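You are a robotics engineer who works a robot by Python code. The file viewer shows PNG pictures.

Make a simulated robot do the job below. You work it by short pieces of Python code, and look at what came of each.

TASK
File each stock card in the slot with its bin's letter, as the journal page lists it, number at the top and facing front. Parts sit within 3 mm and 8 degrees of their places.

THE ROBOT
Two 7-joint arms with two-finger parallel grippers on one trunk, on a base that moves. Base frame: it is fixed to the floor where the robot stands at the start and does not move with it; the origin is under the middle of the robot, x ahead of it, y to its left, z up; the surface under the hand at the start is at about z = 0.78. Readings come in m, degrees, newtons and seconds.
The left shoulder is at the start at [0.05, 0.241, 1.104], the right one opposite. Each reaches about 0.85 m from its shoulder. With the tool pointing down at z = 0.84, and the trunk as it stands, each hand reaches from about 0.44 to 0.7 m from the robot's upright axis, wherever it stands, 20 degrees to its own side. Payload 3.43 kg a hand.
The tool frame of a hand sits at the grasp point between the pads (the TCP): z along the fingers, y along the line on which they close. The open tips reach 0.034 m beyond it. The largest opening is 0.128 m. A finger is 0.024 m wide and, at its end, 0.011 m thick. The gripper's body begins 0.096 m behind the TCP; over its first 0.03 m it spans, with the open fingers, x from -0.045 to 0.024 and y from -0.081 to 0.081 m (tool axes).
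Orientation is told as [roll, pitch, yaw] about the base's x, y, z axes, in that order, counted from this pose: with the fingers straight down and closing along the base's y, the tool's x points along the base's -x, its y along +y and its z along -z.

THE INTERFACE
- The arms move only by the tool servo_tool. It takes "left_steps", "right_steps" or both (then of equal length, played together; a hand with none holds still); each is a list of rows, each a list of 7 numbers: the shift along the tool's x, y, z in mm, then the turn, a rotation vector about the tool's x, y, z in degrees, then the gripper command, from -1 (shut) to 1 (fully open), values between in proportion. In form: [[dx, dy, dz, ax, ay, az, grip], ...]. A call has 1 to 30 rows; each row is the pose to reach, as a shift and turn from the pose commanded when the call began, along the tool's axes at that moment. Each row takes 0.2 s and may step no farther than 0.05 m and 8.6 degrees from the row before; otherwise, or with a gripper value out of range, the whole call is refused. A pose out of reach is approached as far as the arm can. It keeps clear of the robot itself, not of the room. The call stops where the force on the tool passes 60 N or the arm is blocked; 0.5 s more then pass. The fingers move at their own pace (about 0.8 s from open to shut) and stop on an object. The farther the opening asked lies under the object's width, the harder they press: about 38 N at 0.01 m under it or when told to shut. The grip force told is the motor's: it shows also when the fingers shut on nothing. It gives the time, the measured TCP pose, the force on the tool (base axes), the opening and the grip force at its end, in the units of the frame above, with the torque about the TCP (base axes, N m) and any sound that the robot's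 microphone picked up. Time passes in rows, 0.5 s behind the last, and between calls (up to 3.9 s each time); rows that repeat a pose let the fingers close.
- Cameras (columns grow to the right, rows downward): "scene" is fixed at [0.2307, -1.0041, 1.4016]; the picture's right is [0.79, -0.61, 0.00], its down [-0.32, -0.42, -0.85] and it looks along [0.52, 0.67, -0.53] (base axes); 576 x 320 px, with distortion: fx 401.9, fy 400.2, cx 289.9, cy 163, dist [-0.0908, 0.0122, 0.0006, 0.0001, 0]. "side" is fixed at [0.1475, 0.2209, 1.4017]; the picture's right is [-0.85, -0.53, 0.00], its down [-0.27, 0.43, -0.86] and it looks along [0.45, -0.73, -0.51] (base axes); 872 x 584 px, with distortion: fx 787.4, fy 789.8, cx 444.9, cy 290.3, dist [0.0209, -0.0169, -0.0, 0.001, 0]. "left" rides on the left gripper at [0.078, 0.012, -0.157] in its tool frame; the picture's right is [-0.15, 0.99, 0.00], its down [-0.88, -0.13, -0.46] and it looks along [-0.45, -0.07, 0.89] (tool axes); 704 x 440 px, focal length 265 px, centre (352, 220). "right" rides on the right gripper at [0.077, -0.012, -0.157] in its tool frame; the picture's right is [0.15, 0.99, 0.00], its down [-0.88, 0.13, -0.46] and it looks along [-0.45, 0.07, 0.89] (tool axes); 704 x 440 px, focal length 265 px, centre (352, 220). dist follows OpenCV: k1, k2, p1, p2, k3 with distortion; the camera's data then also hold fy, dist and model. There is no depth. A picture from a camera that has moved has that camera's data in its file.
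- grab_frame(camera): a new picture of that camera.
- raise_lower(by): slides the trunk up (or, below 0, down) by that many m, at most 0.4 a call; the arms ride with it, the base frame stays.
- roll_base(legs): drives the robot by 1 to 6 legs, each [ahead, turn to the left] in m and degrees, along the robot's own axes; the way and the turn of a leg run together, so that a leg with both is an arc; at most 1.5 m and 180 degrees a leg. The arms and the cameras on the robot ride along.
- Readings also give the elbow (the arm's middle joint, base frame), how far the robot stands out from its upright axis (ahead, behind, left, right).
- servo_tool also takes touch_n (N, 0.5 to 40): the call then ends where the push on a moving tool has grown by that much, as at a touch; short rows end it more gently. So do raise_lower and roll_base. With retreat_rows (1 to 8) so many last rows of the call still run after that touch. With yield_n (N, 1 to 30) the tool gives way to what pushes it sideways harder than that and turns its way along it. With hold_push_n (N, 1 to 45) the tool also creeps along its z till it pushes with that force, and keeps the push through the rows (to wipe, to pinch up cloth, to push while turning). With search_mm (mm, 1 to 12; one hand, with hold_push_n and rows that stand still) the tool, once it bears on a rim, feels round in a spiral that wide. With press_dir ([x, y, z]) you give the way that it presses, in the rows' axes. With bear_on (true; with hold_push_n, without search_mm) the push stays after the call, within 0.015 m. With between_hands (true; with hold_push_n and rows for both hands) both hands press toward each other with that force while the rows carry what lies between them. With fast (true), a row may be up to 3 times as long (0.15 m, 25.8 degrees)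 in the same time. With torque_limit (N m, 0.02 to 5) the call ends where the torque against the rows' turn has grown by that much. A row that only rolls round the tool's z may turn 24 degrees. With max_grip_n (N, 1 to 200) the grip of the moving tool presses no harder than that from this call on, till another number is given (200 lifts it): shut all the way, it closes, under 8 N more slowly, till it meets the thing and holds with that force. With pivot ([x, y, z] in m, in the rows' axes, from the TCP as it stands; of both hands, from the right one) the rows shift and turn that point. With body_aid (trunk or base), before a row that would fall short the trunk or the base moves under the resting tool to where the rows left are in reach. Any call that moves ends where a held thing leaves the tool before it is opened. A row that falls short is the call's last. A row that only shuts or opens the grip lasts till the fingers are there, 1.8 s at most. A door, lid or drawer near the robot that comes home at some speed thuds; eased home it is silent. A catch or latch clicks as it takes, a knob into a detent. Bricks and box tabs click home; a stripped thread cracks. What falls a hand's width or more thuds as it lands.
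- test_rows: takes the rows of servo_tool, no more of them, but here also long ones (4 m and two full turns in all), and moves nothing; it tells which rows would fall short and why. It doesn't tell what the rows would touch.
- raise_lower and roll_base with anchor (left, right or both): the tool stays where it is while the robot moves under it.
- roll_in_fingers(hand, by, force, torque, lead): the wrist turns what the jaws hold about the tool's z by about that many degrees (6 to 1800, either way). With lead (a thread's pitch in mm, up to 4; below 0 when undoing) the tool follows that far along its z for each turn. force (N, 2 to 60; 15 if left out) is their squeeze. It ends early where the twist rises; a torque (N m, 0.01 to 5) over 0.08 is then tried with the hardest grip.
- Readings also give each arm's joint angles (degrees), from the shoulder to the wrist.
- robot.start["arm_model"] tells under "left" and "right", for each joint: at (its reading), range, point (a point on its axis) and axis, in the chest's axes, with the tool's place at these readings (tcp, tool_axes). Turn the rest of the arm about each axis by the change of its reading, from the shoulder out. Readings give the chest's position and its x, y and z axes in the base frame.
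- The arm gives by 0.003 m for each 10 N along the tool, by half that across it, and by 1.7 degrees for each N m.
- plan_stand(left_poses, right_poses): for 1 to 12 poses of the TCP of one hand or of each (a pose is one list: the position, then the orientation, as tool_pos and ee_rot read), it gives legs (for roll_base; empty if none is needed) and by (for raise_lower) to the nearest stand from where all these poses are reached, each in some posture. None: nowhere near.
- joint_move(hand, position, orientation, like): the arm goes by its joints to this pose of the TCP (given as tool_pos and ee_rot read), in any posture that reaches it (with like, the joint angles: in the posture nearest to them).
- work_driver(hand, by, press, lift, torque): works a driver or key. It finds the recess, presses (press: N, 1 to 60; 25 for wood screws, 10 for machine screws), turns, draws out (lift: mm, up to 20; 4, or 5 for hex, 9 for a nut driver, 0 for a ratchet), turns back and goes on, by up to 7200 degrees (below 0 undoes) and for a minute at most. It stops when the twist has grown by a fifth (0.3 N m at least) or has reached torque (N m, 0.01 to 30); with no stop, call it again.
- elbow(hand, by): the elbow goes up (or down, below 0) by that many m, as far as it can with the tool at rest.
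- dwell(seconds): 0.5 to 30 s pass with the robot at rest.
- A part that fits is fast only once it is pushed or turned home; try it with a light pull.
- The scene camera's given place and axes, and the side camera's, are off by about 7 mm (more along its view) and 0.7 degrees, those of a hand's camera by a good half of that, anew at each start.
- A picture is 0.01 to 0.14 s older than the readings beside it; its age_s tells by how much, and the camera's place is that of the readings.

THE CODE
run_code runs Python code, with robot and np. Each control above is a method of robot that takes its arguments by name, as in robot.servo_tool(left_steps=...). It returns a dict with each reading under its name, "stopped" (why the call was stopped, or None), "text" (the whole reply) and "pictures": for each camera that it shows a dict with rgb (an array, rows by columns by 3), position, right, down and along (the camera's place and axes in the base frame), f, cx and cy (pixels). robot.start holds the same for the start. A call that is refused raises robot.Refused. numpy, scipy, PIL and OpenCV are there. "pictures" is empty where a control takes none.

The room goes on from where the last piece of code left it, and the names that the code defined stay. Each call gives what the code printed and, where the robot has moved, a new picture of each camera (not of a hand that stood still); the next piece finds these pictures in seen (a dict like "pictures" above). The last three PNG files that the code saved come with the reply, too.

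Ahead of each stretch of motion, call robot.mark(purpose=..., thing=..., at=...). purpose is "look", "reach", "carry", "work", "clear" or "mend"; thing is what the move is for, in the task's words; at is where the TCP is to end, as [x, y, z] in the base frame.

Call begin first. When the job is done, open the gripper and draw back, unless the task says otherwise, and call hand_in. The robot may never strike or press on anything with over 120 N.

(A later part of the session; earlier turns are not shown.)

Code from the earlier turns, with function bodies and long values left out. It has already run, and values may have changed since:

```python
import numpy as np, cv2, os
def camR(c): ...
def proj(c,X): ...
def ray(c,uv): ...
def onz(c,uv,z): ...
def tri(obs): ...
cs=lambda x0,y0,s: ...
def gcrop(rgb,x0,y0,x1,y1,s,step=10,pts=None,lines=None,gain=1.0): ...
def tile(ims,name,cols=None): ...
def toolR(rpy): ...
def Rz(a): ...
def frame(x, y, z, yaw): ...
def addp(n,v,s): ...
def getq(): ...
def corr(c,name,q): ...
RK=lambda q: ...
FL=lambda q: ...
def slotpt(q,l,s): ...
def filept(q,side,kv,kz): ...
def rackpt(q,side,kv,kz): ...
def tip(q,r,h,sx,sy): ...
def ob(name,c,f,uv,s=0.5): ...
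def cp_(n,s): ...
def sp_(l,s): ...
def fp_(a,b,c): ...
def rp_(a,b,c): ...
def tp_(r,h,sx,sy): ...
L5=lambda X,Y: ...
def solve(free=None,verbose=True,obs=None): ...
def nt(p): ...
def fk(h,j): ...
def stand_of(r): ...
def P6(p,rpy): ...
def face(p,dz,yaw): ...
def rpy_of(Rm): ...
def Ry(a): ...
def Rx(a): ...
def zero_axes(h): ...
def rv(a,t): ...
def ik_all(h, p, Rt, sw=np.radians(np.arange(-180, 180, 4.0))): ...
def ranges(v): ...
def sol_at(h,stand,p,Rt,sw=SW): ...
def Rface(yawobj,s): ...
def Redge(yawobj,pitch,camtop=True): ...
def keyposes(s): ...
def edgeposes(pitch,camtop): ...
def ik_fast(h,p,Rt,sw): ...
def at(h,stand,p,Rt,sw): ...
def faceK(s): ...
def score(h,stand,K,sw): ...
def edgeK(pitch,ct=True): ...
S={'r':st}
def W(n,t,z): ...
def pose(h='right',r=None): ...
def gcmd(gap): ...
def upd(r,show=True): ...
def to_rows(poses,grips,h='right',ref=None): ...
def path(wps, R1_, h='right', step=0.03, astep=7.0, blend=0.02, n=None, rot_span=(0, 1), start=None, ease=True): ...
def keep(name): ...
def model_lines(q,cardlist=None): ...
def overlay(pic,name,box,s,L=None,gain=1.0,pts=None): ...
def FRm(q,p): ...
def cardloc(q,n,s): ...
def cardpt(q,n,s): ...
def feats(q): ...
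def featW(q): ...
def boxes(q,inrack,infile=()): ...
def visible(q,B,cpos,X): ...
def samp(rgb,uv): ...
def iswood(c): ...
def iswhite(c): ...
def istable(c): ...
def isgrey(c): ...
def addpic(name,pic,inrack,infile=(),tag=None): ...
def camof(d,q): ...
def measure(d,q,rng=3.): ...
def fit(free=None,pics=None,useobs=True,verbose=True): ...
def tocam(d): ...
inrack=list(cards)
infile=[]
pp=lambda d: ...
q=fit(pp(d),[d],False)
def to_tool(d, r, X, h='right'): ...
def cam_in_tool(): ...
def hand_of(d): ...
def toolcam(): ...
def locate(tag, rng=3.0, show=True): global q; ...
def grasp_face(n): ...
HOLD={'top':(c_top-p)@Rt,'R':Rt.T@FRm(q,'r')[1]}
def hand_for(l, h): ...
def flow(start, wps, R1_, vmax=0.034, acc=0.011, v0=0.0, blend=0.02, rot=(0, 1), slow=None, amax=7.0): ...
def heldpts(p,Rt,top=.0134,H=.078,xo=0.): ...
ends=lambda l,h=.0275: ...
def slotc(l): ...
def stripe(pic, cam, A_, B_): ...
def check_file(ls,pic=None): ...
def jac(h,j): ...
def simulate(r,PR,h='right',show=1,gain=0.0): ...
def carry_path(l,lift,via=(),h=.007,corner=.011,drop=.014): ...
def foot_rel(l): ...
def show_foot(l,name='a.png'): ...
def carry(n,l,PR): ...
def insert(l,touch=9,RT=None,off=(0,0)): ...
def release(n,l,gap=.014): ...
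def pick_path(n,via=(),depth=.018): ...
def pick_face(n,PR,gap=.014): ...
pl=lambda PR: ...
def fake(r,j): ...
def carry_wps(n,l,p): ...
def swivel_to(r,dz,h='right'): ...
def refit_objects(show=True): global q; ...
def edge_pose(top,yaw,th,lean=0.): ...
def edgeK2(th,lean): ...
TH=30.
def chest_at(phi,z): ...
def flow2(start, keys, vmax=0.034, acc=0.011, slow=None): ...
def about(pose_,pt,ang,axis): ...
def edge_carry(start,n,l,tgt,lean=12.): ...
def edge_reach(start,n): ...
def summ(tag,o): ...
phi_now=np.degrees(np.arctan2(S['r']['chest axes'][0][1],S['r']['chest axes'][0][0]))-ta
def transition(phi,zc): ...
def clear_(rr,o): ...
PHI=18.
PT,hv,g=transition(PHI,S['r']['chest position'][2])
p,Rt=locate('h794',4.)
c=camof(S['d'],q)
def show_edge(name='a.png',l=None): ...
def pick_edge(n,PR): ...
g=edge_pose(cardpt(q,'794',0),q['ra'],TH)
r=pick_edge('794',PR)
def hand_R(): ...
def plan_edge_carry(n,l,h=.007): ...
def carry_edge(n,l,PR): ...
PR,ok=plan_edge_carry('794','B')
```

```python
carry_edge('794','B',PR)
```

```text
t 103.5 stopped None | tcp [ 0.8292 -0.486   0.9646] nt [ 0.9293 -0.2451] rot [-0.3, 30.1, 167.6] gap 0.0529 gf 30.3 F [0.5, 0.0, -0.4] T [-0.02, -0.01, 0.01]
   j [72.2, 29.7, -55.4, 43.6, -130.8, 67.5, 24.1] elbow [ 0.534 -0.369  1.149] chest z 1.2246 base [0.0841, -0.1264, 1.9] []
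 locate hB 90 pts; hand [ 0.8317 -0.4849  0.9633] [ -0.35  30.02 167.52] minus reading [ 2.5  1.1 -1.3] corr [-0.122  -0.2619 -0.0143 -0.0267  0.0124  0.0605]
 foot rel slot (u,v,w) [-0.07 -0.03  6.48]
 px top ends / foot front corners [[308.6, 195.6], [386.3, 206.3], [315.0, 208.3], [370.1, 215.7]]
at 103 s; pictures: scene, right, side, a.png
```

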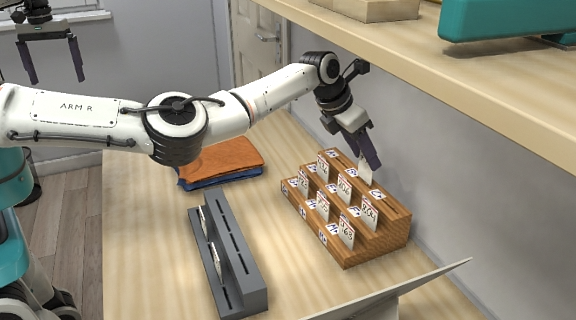

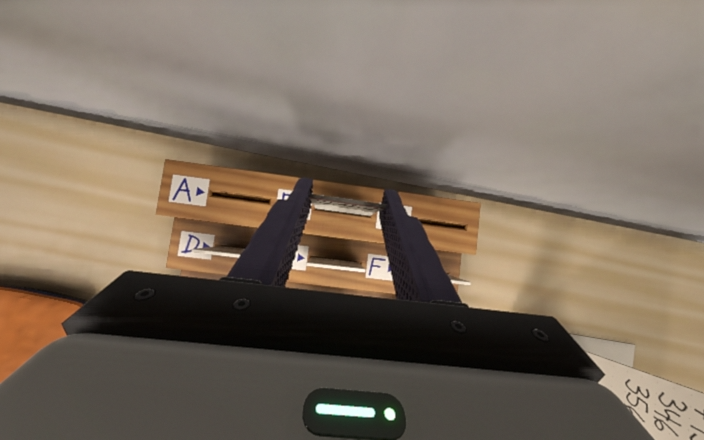

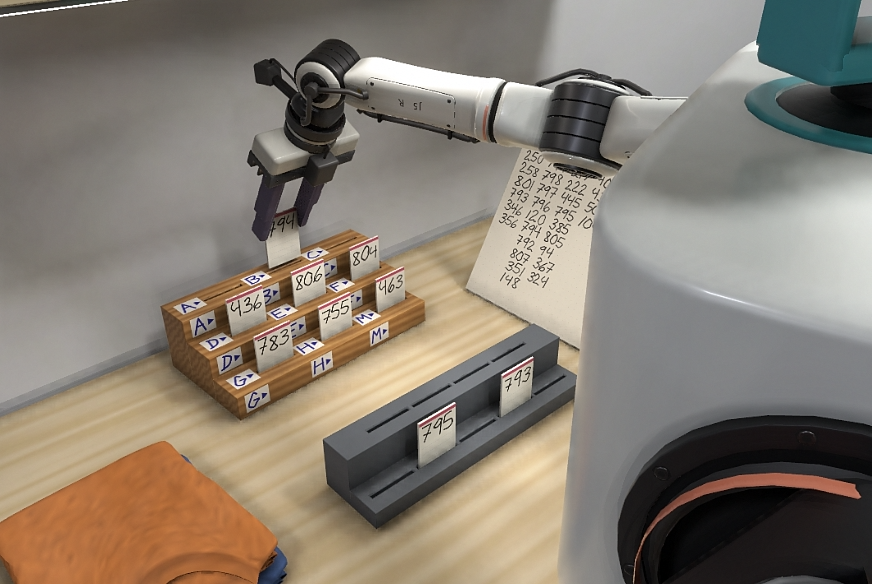

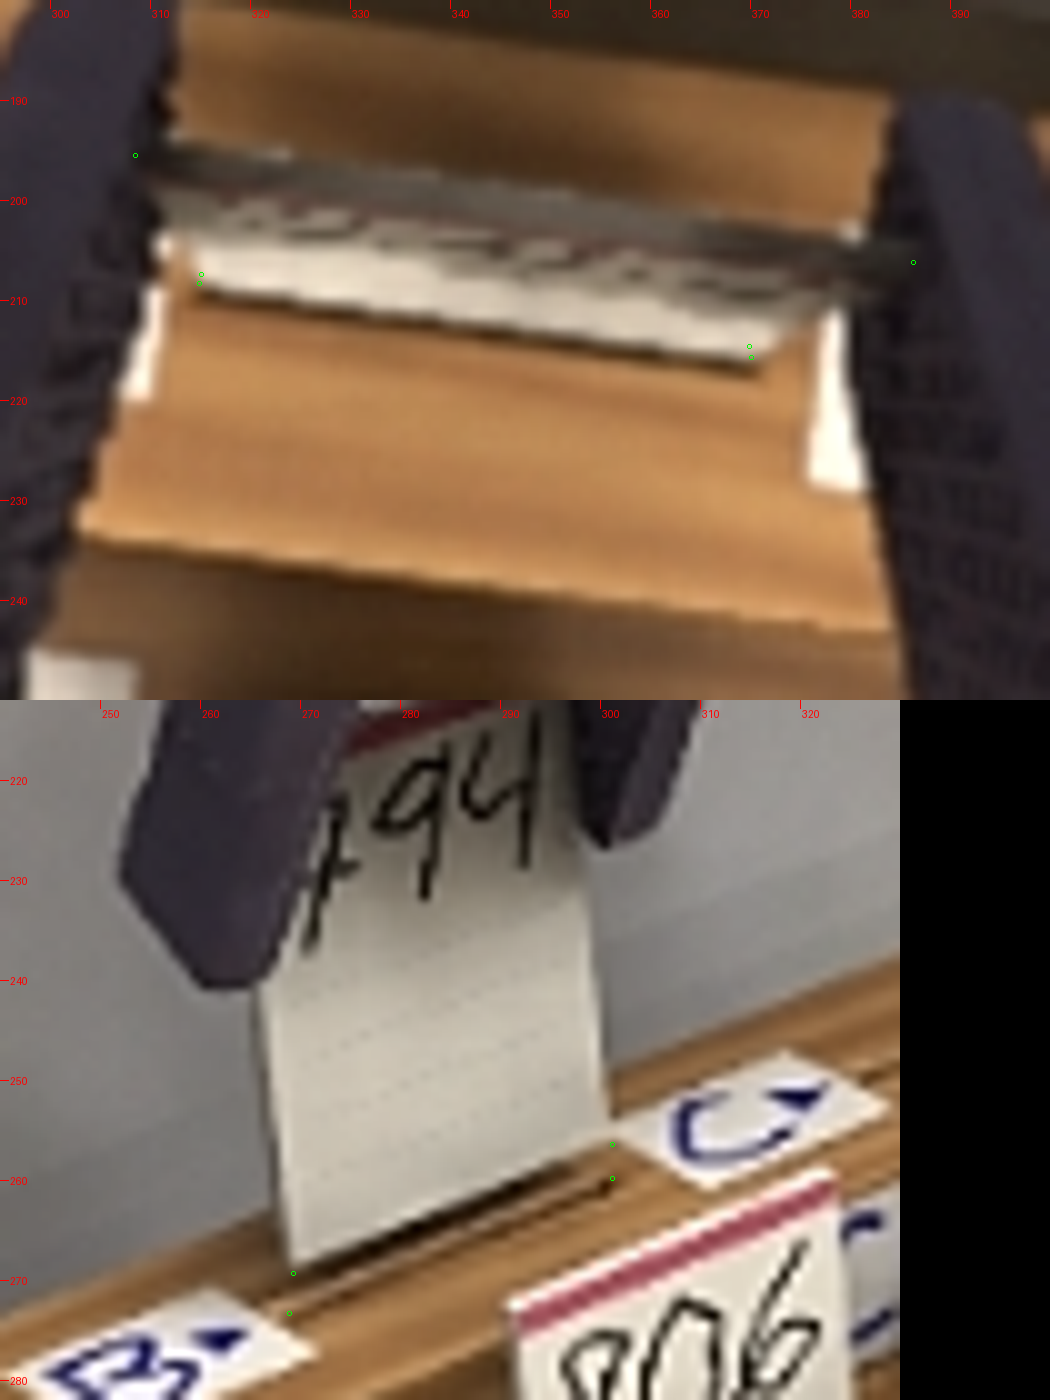

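```python
f=insert('B',touch=8,RT=hand_R()); show_edge('a.png','B')
```

```text
t 105.9 stopped None | tcp [ 0.8295 -0.4859  0.9339] nt [ 0.9296 -0.2449] rot [0.3, 30.0, 167.8] gap 0.0529 gf 30.1 F [-0.6, 0.2, 1.9] T [0.01, -0.02, 0.0]
   j [70.2, 28.3, -56.1, 40.6, -131.2, 63.8, 23.7] elbow [ 0.531 -0.362  1.139] chest z 1.2247 base [0.084, -0.1264, 1.9] []
 locate iB48 84 pts; hand [ 0.8319 -0.4847  0.9327] [  0.02  30.04 167.77] minus reading [ 2.4  1.2 -1.2] corr [-0.815  -1.0293 -0.3741 -0.111   0.0551 -0.0053]
 foot rel slot (u,v,w) [  0.13   0.22 -24.11]
 px top ends / foot front corners [[308.6, 195.6], [386.3, 206.3], [315.0, 208.3], [370.1, 215.7]]
at 106 s; pictures: scene, right, side, a.png
```

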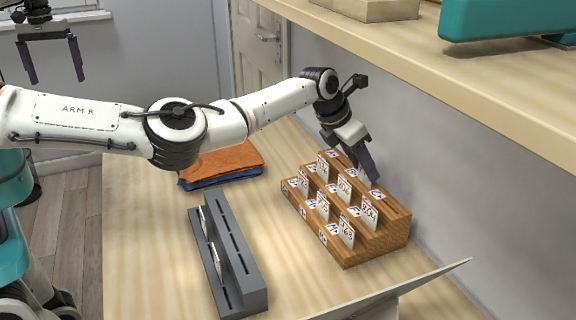

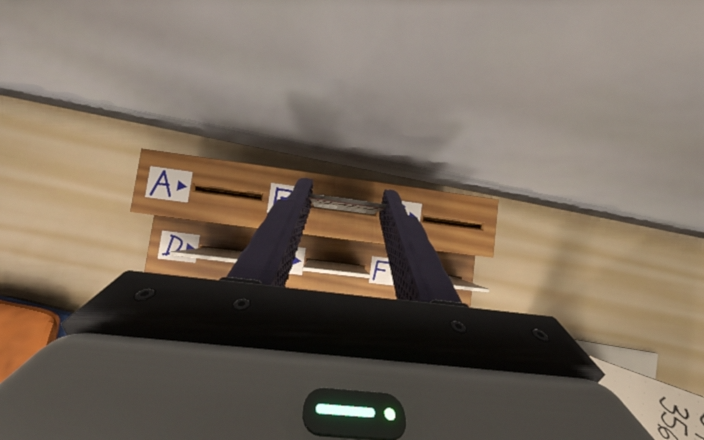

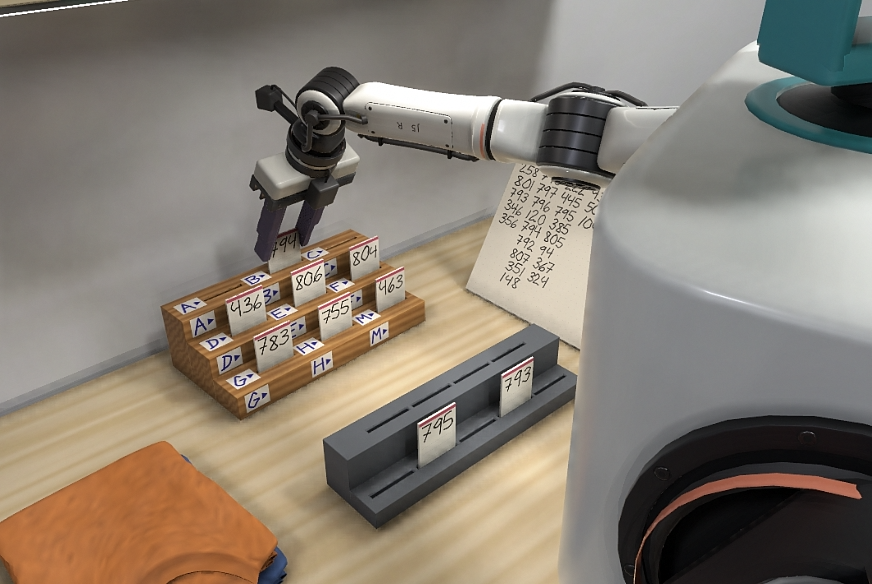

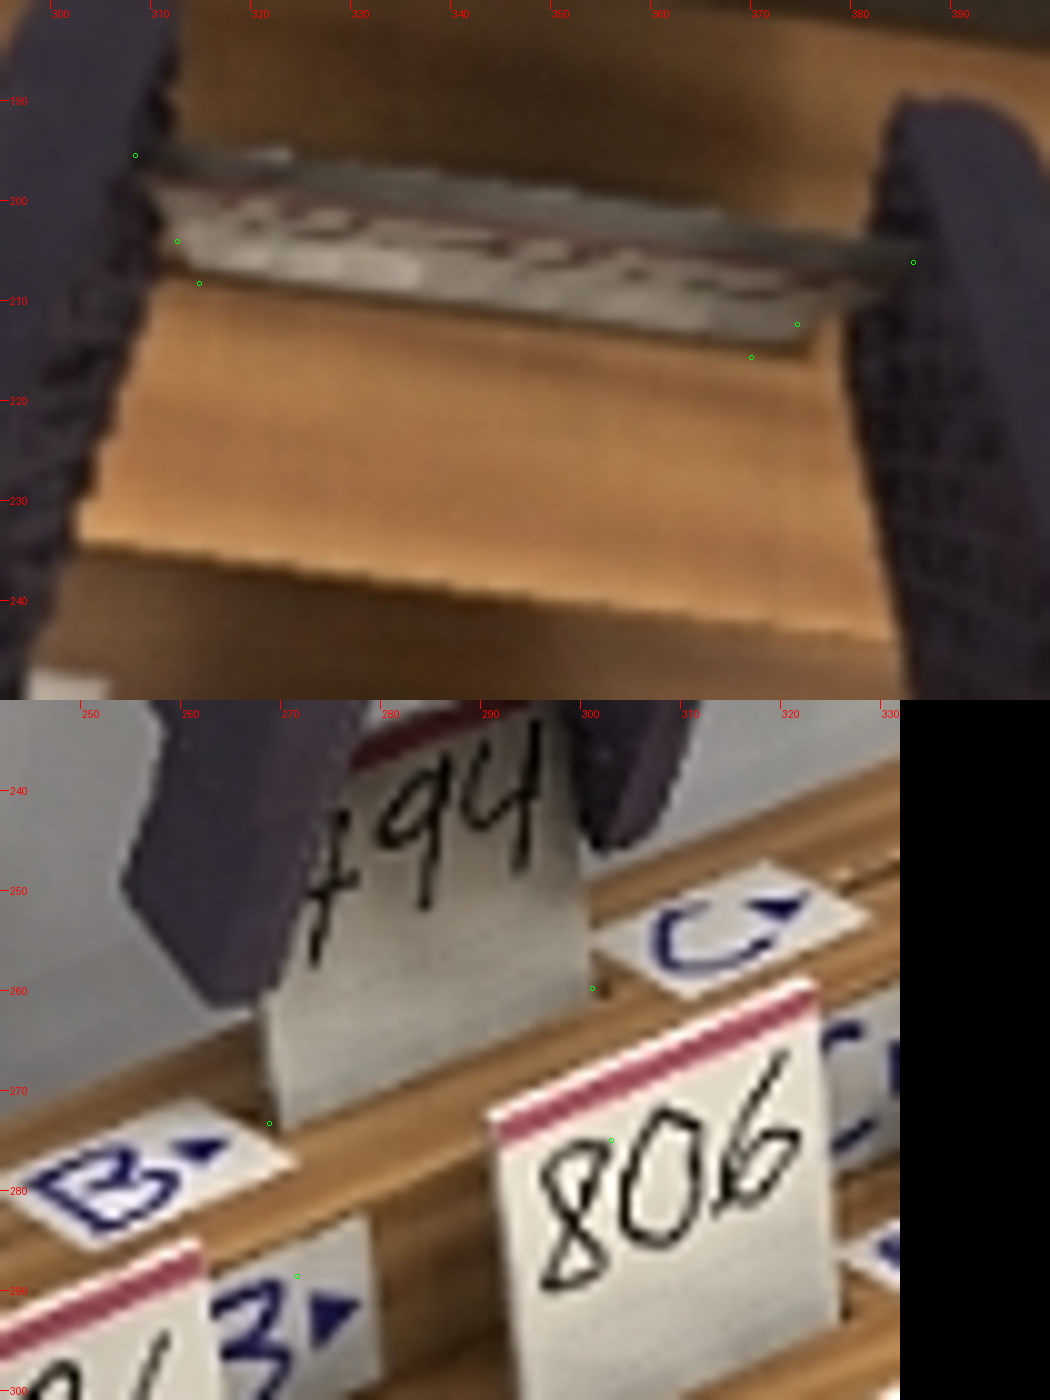

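```python
def release_edge(n,l):
    p,Rt=S['true']; dr=-Rt[:,2]
    robot.mark(purpose='clear',thing=f'stock card {n} in slot {l}',at=(p+dr*.045).round(3).tolist())
    PR=[(p+dr*h,Rt) for h in (0,.008,.022,.037,.045)]
    r=upd(robot.servo_tool(right_steps=to_rows(PR,[gcmd(.072)]*5,ref=(p,Rt)))); infile.append(l)
    return locate('c'+l)
def plan_edge_reach(n):
    PR=edge_reach(S['true'],n); print('tip path',[tuple((nt(x[0]+x[1]@[-.012,0,.034])*1000).round().astype(int).tolist()) for x in PR])
    o=simulate(S['r'],PR,show=0); summ('reach',o); cl=clear_(S['r'],o); print('clear',cl)
    t=robot.test_rows(right_steps=to_rows(PR,[0]*len(PR),ref=S['true']))['text']; print(t)
    return PR,min(cl)>.02 and max(e[2] for e in o)<.001 and 'every row is in reach' in t
release_edge('794','B'); refit_objects(); check_file(['B'])
PR,ok=plan_edge_reach('795'); print(ok)
```

```text
t 107.8 stopped None | tcp [ 0.8081 -0.4829  0.9697] nt [ 0.9082 -0.2478] rot [0.3, 30.0, 167.8] gap 0.0721 gf 0.0 F [-0.2, 0.2, 0.1] T [0.0, 0.02, 0.01]
   j [69.6, 34.7, -55.8, 55.4, -131.1, 71.4, 29.7] elbow [ 0.526 -0.396  1.14 ] chest z 1.2246 base [0.0841, -0.1264, 1.9] []
 locate cB 151 pts; hand [ 0.8097 -0.4802  0.9689] [  0.04  29.98 167.76] minus reading [ 1.6  2.7 -0.8] corr [ 0.0669  0.5487 -0.2011 -0.0258 -0.0275  0.1579]
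 pts [254, 130] rack moved (n,t) mm [ 0.05 -0.04] turn 0.01 | file [-0.01  0.05] -0.01
 slot B stripe vs 52 mm top [-2.88, -3.38]
 rack 795 [-3.73, -3.82]
 rack 793 [-3.78, -3.81]
tip path [(908, -244, 933), (891, -244, 933), (863, -245, 933), (826, -245, 933), (787, -243, 932), (749, -237, 926), (713, -227, 917), (677, -217, 908), (640, -207, 898), (609, -199, 889), (589, -196, 878), (578, -196, 867), (569, -196, 854), (568, -196, 839), (568, -196, 832)]
  reach n=15 margin [101.  58.  79.  10.   7.  18.  84.] end [  37.   51.  -68.  132. -157.   94.   88.] elbow n< 0.52 z 1.06 1.14 t> -0.5 err 0.0
clear (np.float64(0.07), np.float64(0.063))
every row is in reach
True
at 108 s; pictures: scene, right, side
```

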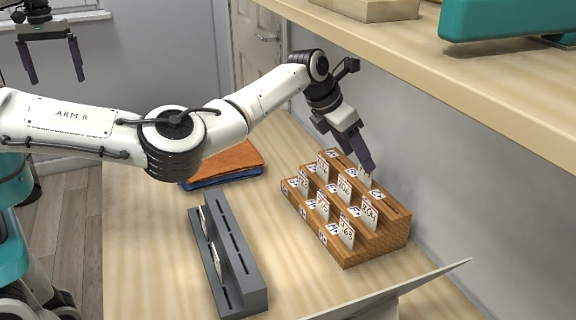

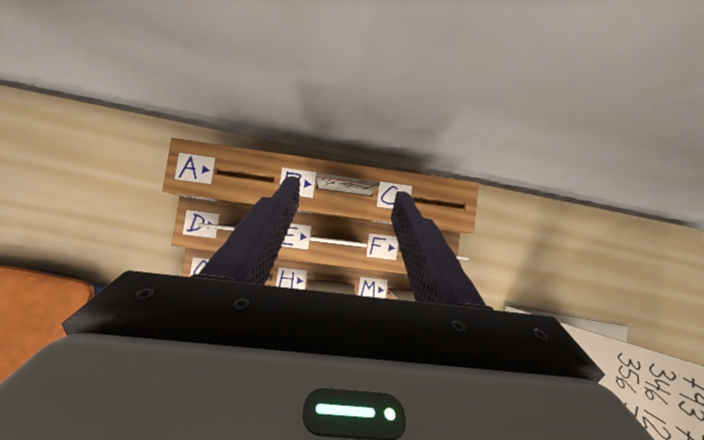

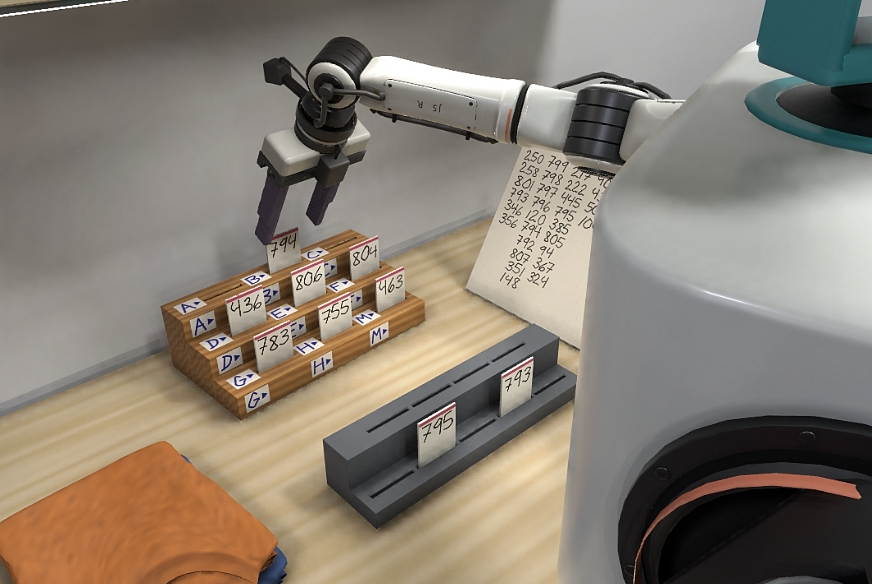

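```python
r=pick_edge('795',PR); show_edge()
PR,ok=plan_edge_carry('795','C'); print(ok)
```

```text
t 112.6 stopped None | tcp [ 0.4862 -0.341   0.8692] nt [ 0.56   -0.1977] rot [-0.2, 29.9, 165.0] gap 0.0526 gf 29.9 F [0.6, -0.2, 0.2] T [0.0, 0.03, 0.0]
   j [37.4, 52.3, -68.3, 133.0, -157.0, 93.4, 88.4] elbow [ 0.43  -0.498  1.063] chest z 1.2219 base [0.0841, -0.1264, 1.9] []
 locate g795 98 pts; hand [ 0.4884 -0.3394  0.8674] [ -0.1   29.88 165.06] minus reading [ 2.2  1.6 -1.8] corr [ 1.1165 -0.1061  1.1906  0.1163 -0.0832 -0.0202]
 card top in tool [7.48 0.17 8.98] foot [-30.13   0.28  74.44]
 px top ends / foot front corners [[308.3, 196.0], [386.7, 206.8], [314.8, 208.6], [370.3, 216.0]]
foot path [(573, -195, 795), (573, -195, 808), (573, -195, 821), (572, -195, 833), (572, -195, 846), (573, -195, 859), (591, -195, 869), (620, -197, 876), (648, -210, 882), (672, -232, 887), (694, -255, 891), (716, -278, 896), (739, -301, 901), (763, -322, 905), (792, -336, 909), (822, -342, 910), (852, -342, 910), (883, -342, 910), (913, -342, 910), (934, -342, 909), (946, -342, 902), (949, -342, 890), (949, -342, 883)]
  carry n=24 margin [98. 58. 79.  9.  8. 13. 84.] end [  69.   35.  -51.   36. -126.   62.   11.] elbow n< 0.53 z 1.07 1.16 t> -0.54 err 0.0
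clear (np.float64(0.07), np.float64(0.042))
every row is in reach
True
at 113 s; pictures: scene, right, side, a.png
```

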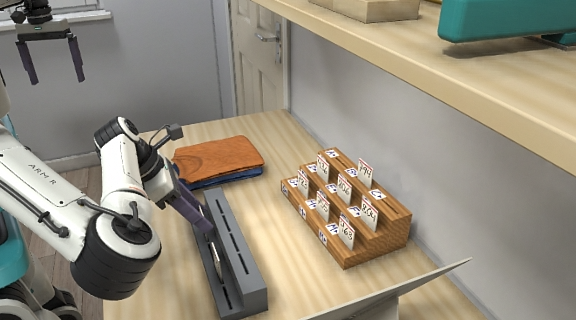

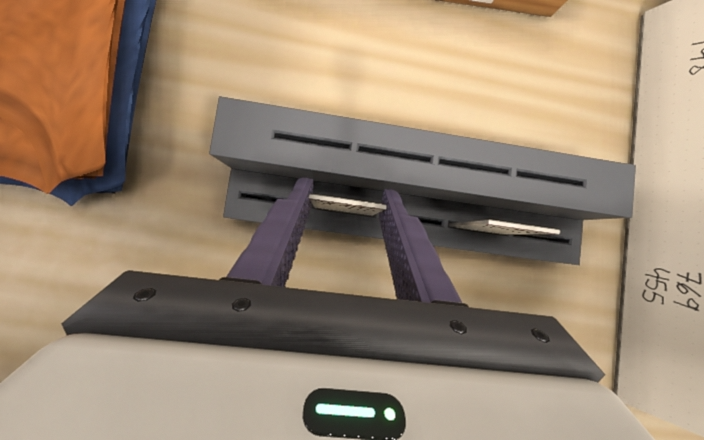

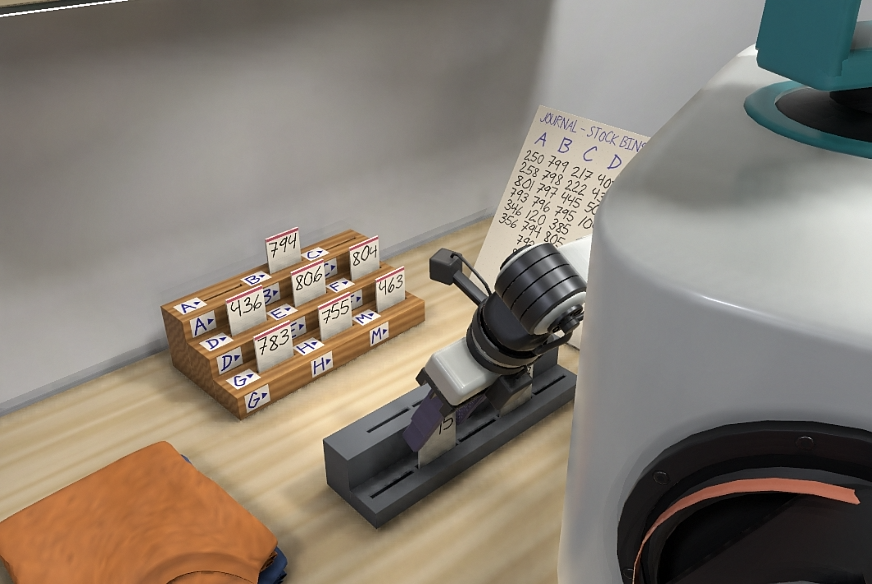

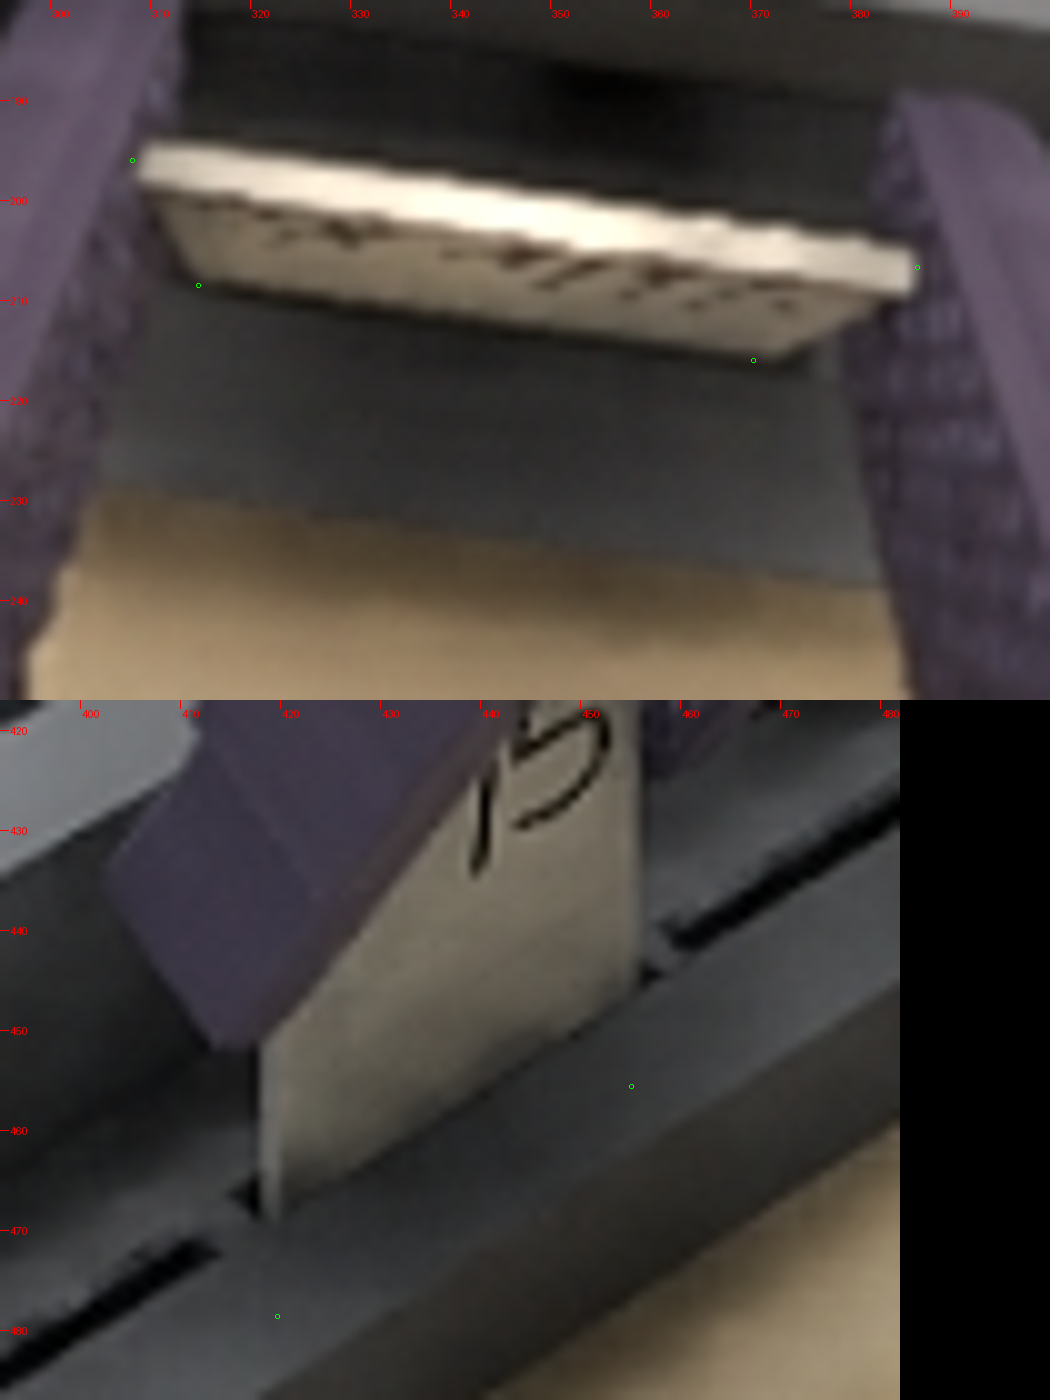

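```python
carry_edge('795','C',PR)
```

```text
t 117.8 stopped None | tcp [ 0.8087 -0.5854  0.9666] nt [ 0.9363 -0.3464] rot [0.4, 30.1, 168.0] gap 0.0526 gf 29.9 F [0.7, 0.6, 0.4] T [0.0, 0.02, 0.0]
   j [70.4, 37.7, -49.8, 41.6, -127.6, 66.5, 12.1] elbow [ 0.525 -0.415  1.148] chest z 1.2219 base [0.0841, -0.1264, 1.9] []
 locate hC 127 pts; hand [ 0.8104 -0.5838  0.965 ] [  0.34  30.07 167.91] minus reading [ 1.7  1.6 -1.6] corr [-0.5743 -0.8191  0.1191 -0.0722 -0.0009 -0.0357]
 foot rel slot (u,v,w) [ 1.94 -0.19  9.71]
 px top ends / foot front corners [[308.3, 196.0], [386.7, 206.8], [314.8, 208.6], [370.3, 216.0]]
at 118 s; pictures: scene, right, side, a.png
```

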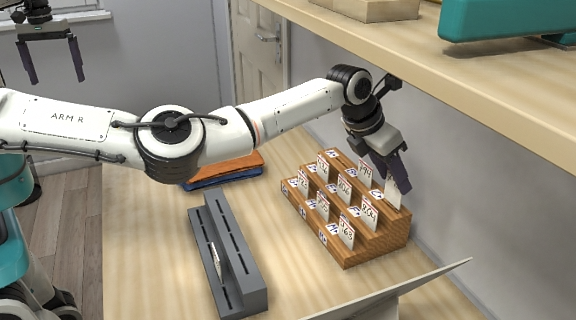

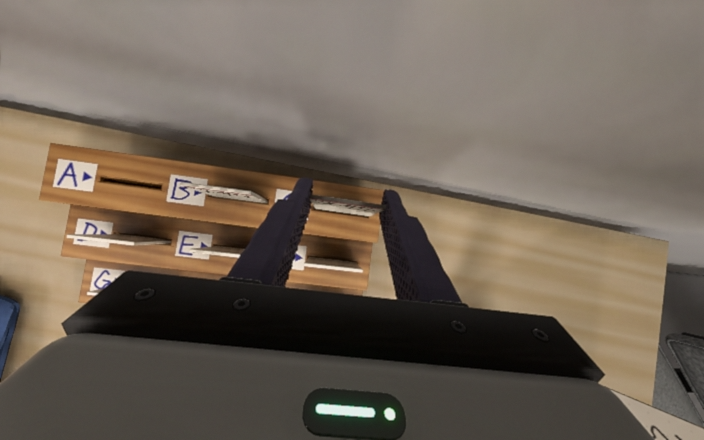

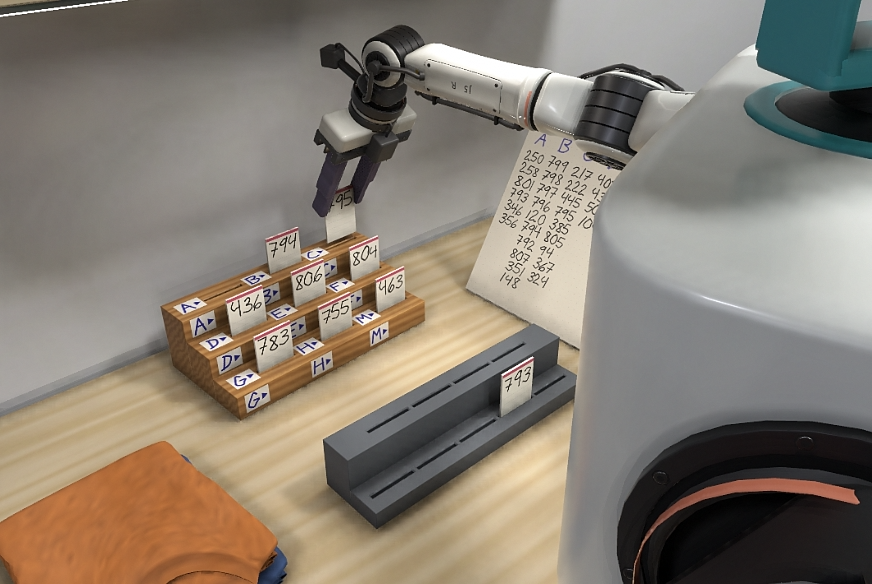

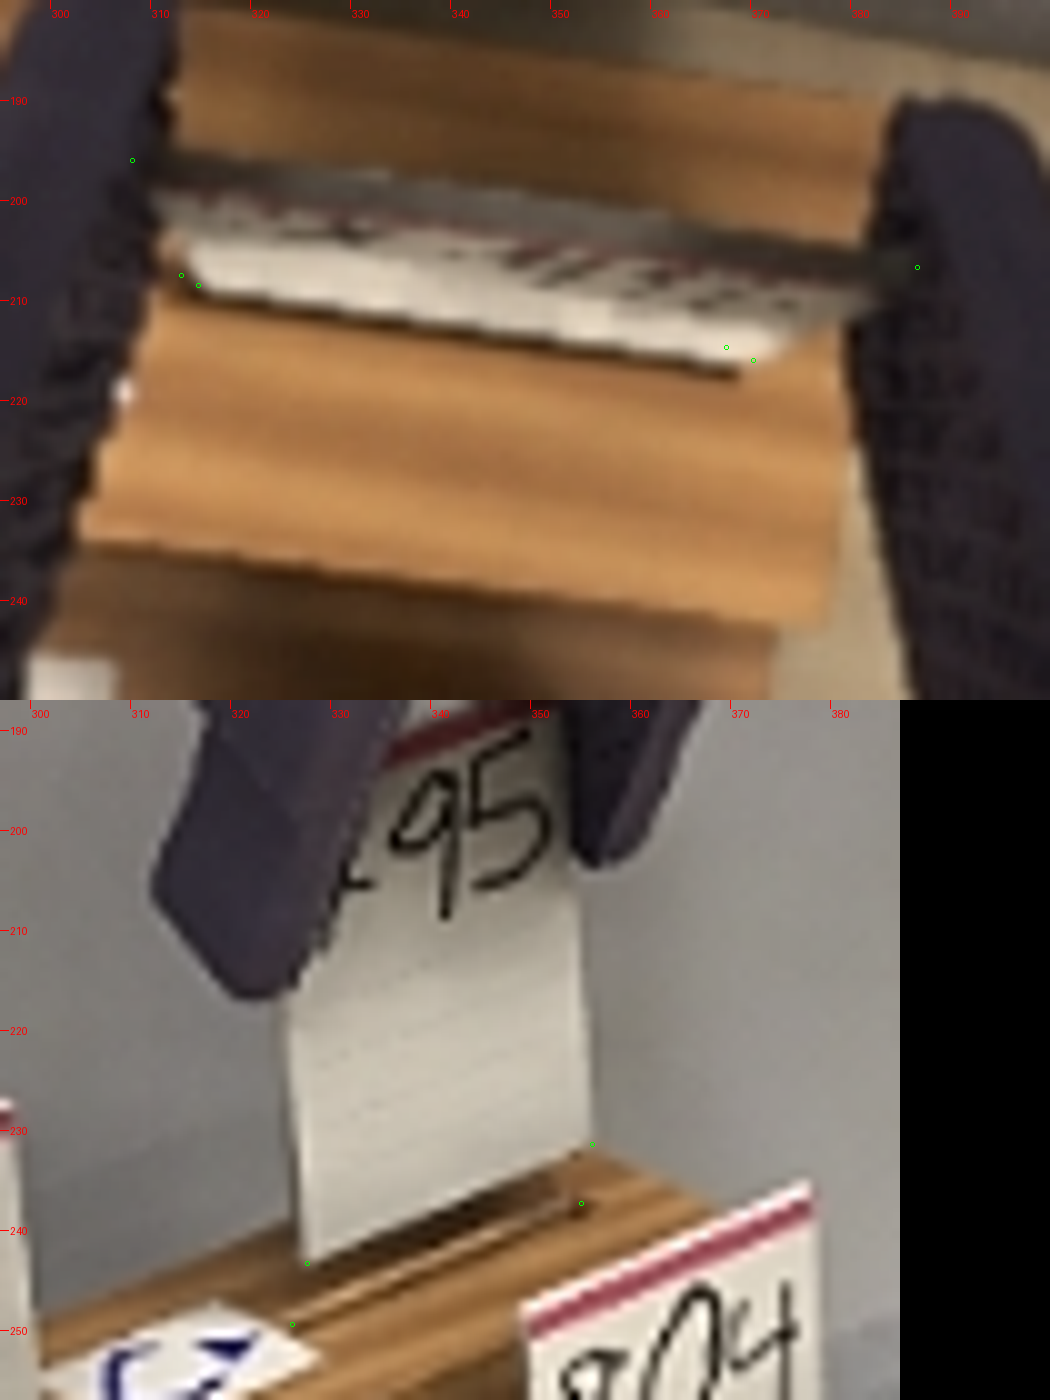

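```python
f=insert('C',touch=8,RT=hand_R())
assert f[2]<-22.3
release_edge('795','C'); refit_objects(); check_file(['B','C'])
PR,ok=plan_edge_reach('793'); print(ok)
```

```text
t 120.2 stopped None | tcp [ 0.8077 -0.5846  0.933 ] nt [ 0.9352 -0.3459] rot [-0.3, 30.0, 167.6] gap 0.0526 gf 30.2 F [0.4, 0.6, 4.3] T [-0.11, 0.04, -0.03]
   j [68.2, 36.1, -49.8, 38.0, -126.9, 62.2, 10.9] elbow [ 0.519 -0.406  1.139] chest z 1.2226 base [0.084, -0.1264, 1.9] []
 locate iC54 119 pts; hand [ 0.8111 -0.5823  0.9314] [ -0.39  30.06 167.52] minus reading [ 3.4  2.3 -1.6] corr [-0.8566 -0.7697 -0.5129 -0.0247  0.0893  0.0267]
 foot rel slot (u,v,w) [ -0.47   0.09 -23.9 ]
t 122.5 stopped None | tcp [ 0.7858 -0.5807  0.969 ] nt [ 0.913 -0.348] rot [-0.3, 30.0, 167.6] gap 0.0718 gf 0.0 F [0.7, -0.2, 0.5] T [0.01, 0.02, -0.02]
   j [66.5, 43.2, -49.5, 53.6, -126.7, 69.3, 17.9] elbow [ 0.508 -0.439  1.138] chest z 1.2225 base [0.084, -0.1264, 1.9] []
 locate cC 160 pts; hand [ 0.7887 -0.5775  0.967 ] [ -0.33  29.98 167.53] minus reading [ 2.9  3.2 -2. ] corr [ 0.2944  0.0187 -0.8067 -0.0509  0.0211  0.1244]
 pts [244, 123] rack moved (n,t) mm [-0.18  0.01] turn 0.05 | file [-0.    0.05] -0.0
 slot B stripe vs 52 mm top [-3.32, -3.36]
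 slot C stripe vs 52 mm top [0.04, -3.41]
 rack 793 [-3.84, -3.85]
tip path [(914, -344, 932), (897, -344, 932), (869, -344, 932), (832, -344, 932), (793, -343, 930), (755, -341, 924), (717, -337, 916), (680, -333, 907), (642, -328, 898), (610, -325, 889), (590, -324, 877), (579, -324, 867), (570, -324, 854), (569, -324, 839), (569, -324, 832)]
  reach n=15 margin [89. 63. 88.  4. 10. 39. 85.] end [  23.   82.  -59.  138. -154.   68.   87.] elbow n< 0.51 z 1.13 1.19 t> -0.6 err 0.0
clear (np.float64(0.063), np.float64(0.065))
every row is in reach
True
at 122 s; pictures: scene, right, side
```

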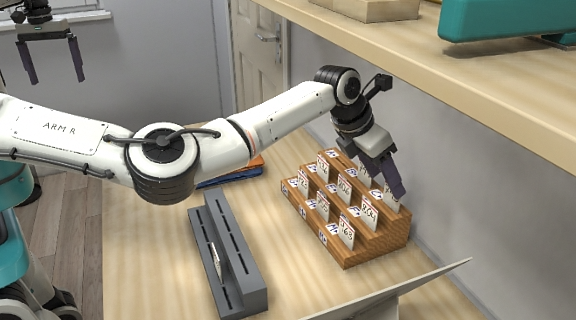

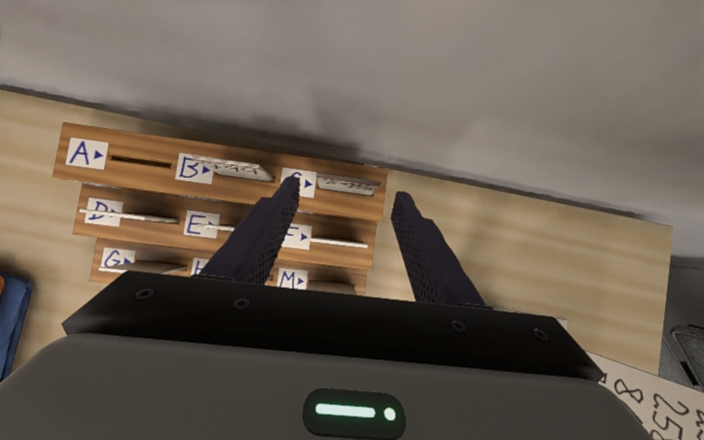

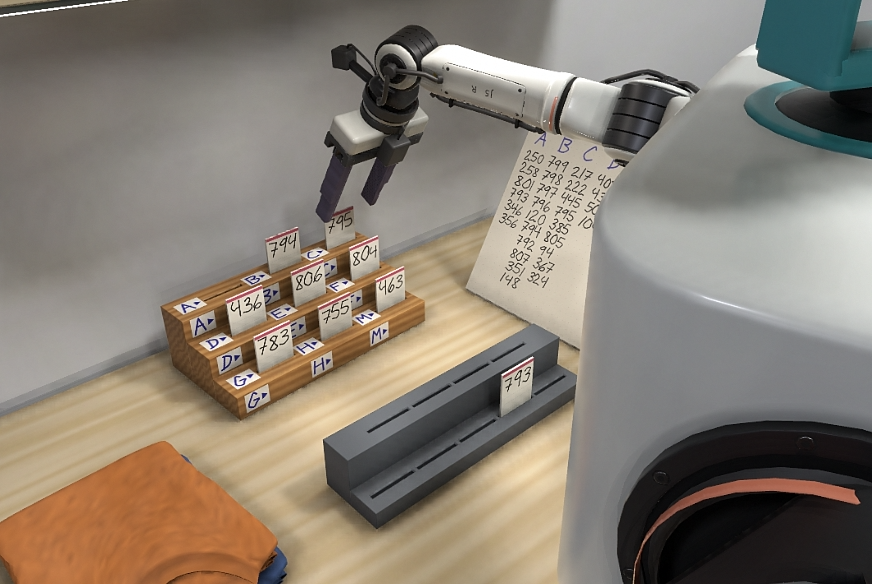

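```python
r=pick_edge('793',PR); show_edge(); check_file(['C'])
PR,ok=plan_edge_carry('793','A'); print(ok)
```

```text
t 126.7 stopped None | tcp [ 0.4538 -0.4653  0.8708] nt [ 0.5622 -0.3261] rot [0.3, 29.9, 165.0] gap 0.0532 gf 19.5 F [0.9, 0.8, 1.9] T [-0.05, -0.07, 0.03]
   j [21.5, 82.7, -57.0, 138.3, -153.4, 68.1, 85.9] elbow [ 0.36  -0.599  1.174] chest z 1.2225 base [0.0841, -0.1264, 1.9] []
 locate g793 68 pts; hand [ 0.4557 -0.4645  0.8701] [  0.22  29.86 165.05] minus reading [ 1.9  0.8 -0.7] corr [ 0.772  -0.3883 -1.3587 -0.0454 -0.0161 -0.0255]
 card top in tool [ 4.89 -1.16 10.58] foot [-32.71  -1.42  76.05]
 px top ends / foot front corners [[308.3, 198.6], [385.7, 209.2], [314.8, 210.3], [369.7, 217.6]]
 slot C stripe vs 52 mm top [-3.38, -3.45]
foot path [(573, -325, 795), (573, -325, 809), (573, -325, 822), (573, -325, 835), (572, -325, 848), (574, -325, 861), (595, -325, 871), (625, -322, 877), (651, -304, 883), (670, -277, 887), (689, -251, 891), (708, -224, 896), (727, -198, 900), (747, -172, 905), (774, -152, 908), (804, -143, 910), (836, -143, 910), (867, -143, 910), (898, -143, 910), (921, -143, 910), (933, -143, 903), (937, -143, 890), (937, -143, 883)]
  carry n=24 margin [88. 35. 91.  4. 12. 20. 87.] end [  75.   12.  -56.   26. -137.   62.   27.] elbow n< 0.54 z 1.11 1.19 t> -0.6 err 0.0
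clear (np.float64(0.063), np.float64(0.039))
every row is in reach
True
at 127 s; pictures: scene, right, side, a.png
```

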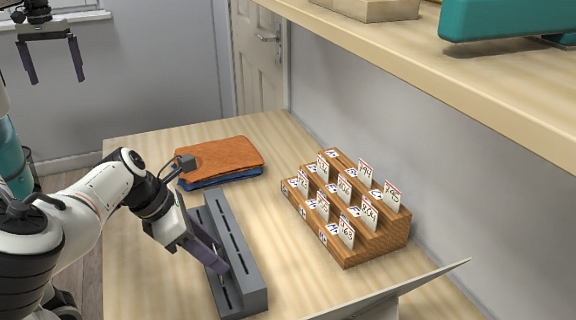

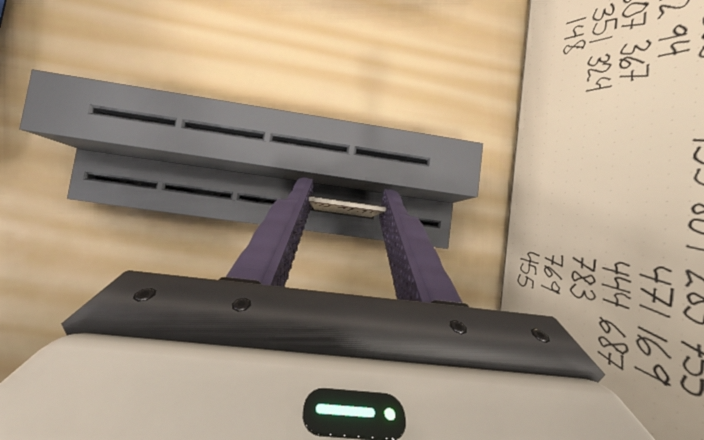

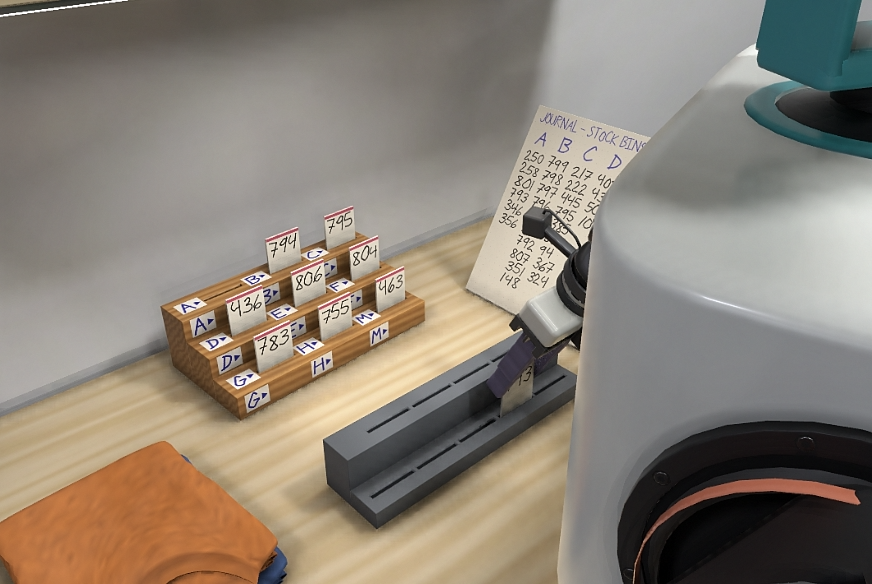

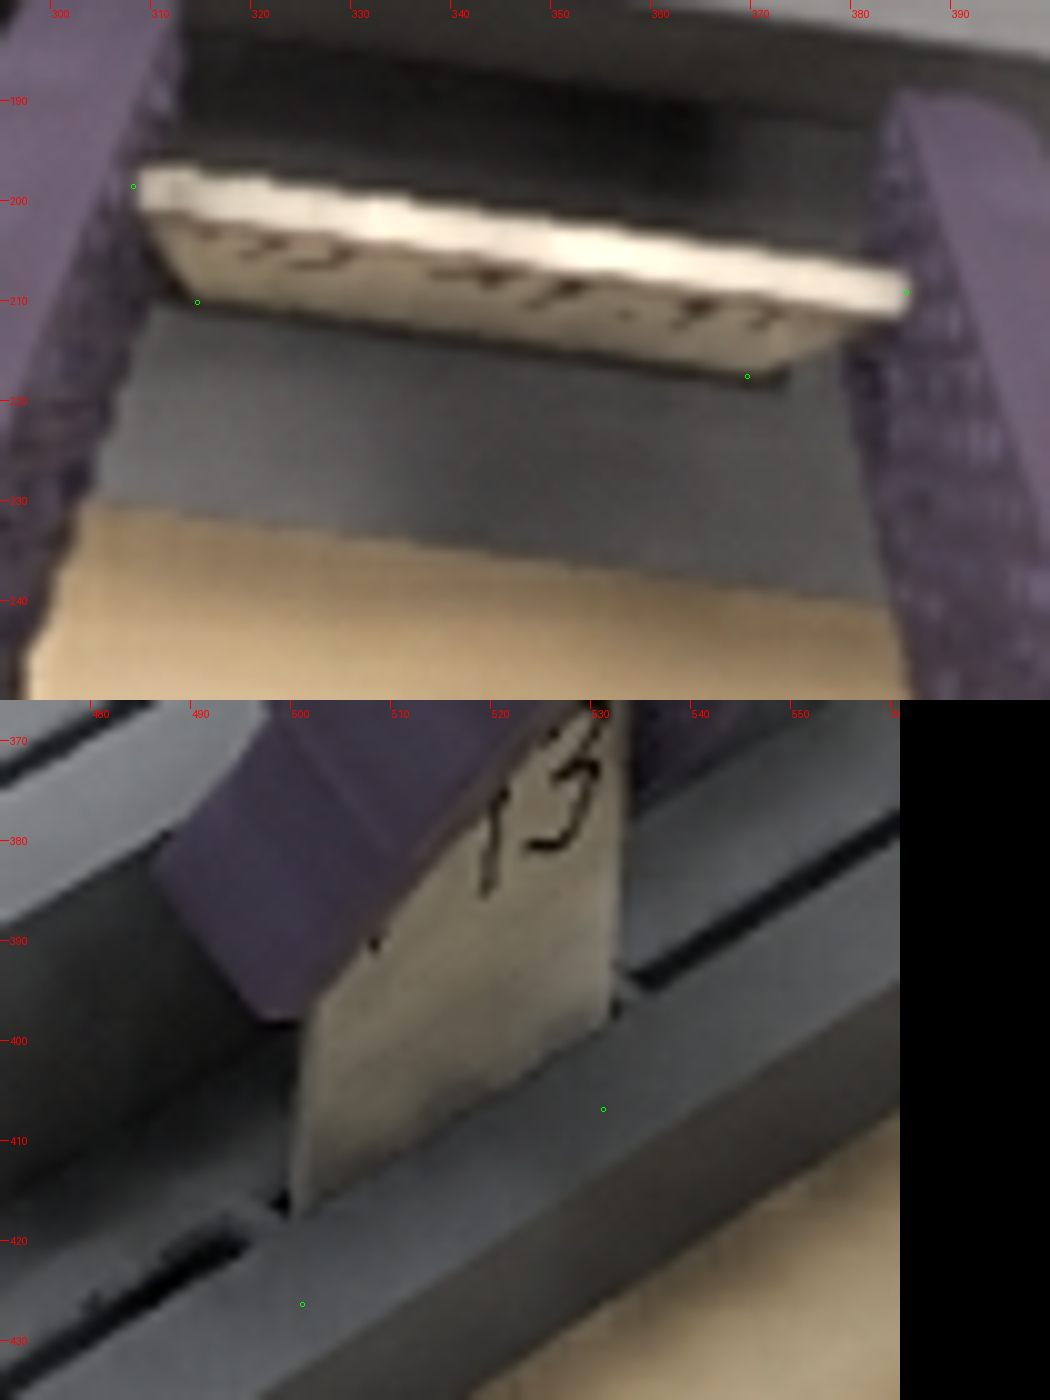

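```python
carry_edge('793','A',PR)
```

```text
t 131.7 stopped None | tcp [ 0.8517 -0.3889  0.9659] nt [ 0.9249 -0.1455] rot [0.1, 29.8, 167.7] gap 0.0528 gf 29.6 F [0.8, -1.3, -0.1] T [-0.01, 0.01, 0.0]
   j [76.1, 15.1, -56.4, 32.6, -136.6, 67.3, 29.4] elbow [ 0.542 -0.287  1.162] chest z 1.223 base [0.084, -0.1264, 1.9] []
 locate hA 67 pts; hand [ 0.8537 -0.3855  0.9648] [ -0.01  29.96 167.66] minus reading [ 2.   3.4 -1.1] corr [-0.4429 -0.0316  0.7968 -0.0356  0.1081 -0.0349]
 foot rel slot (u,v,w) [-1.41 -1.33  6.82]
 px top ends / foot front corners [[308.3, 198.6], [385.7, 209.2], [314.8, 210.3], [369.7, 217.6]]
at 132 s; pictures: scene, right, side, a.png
```

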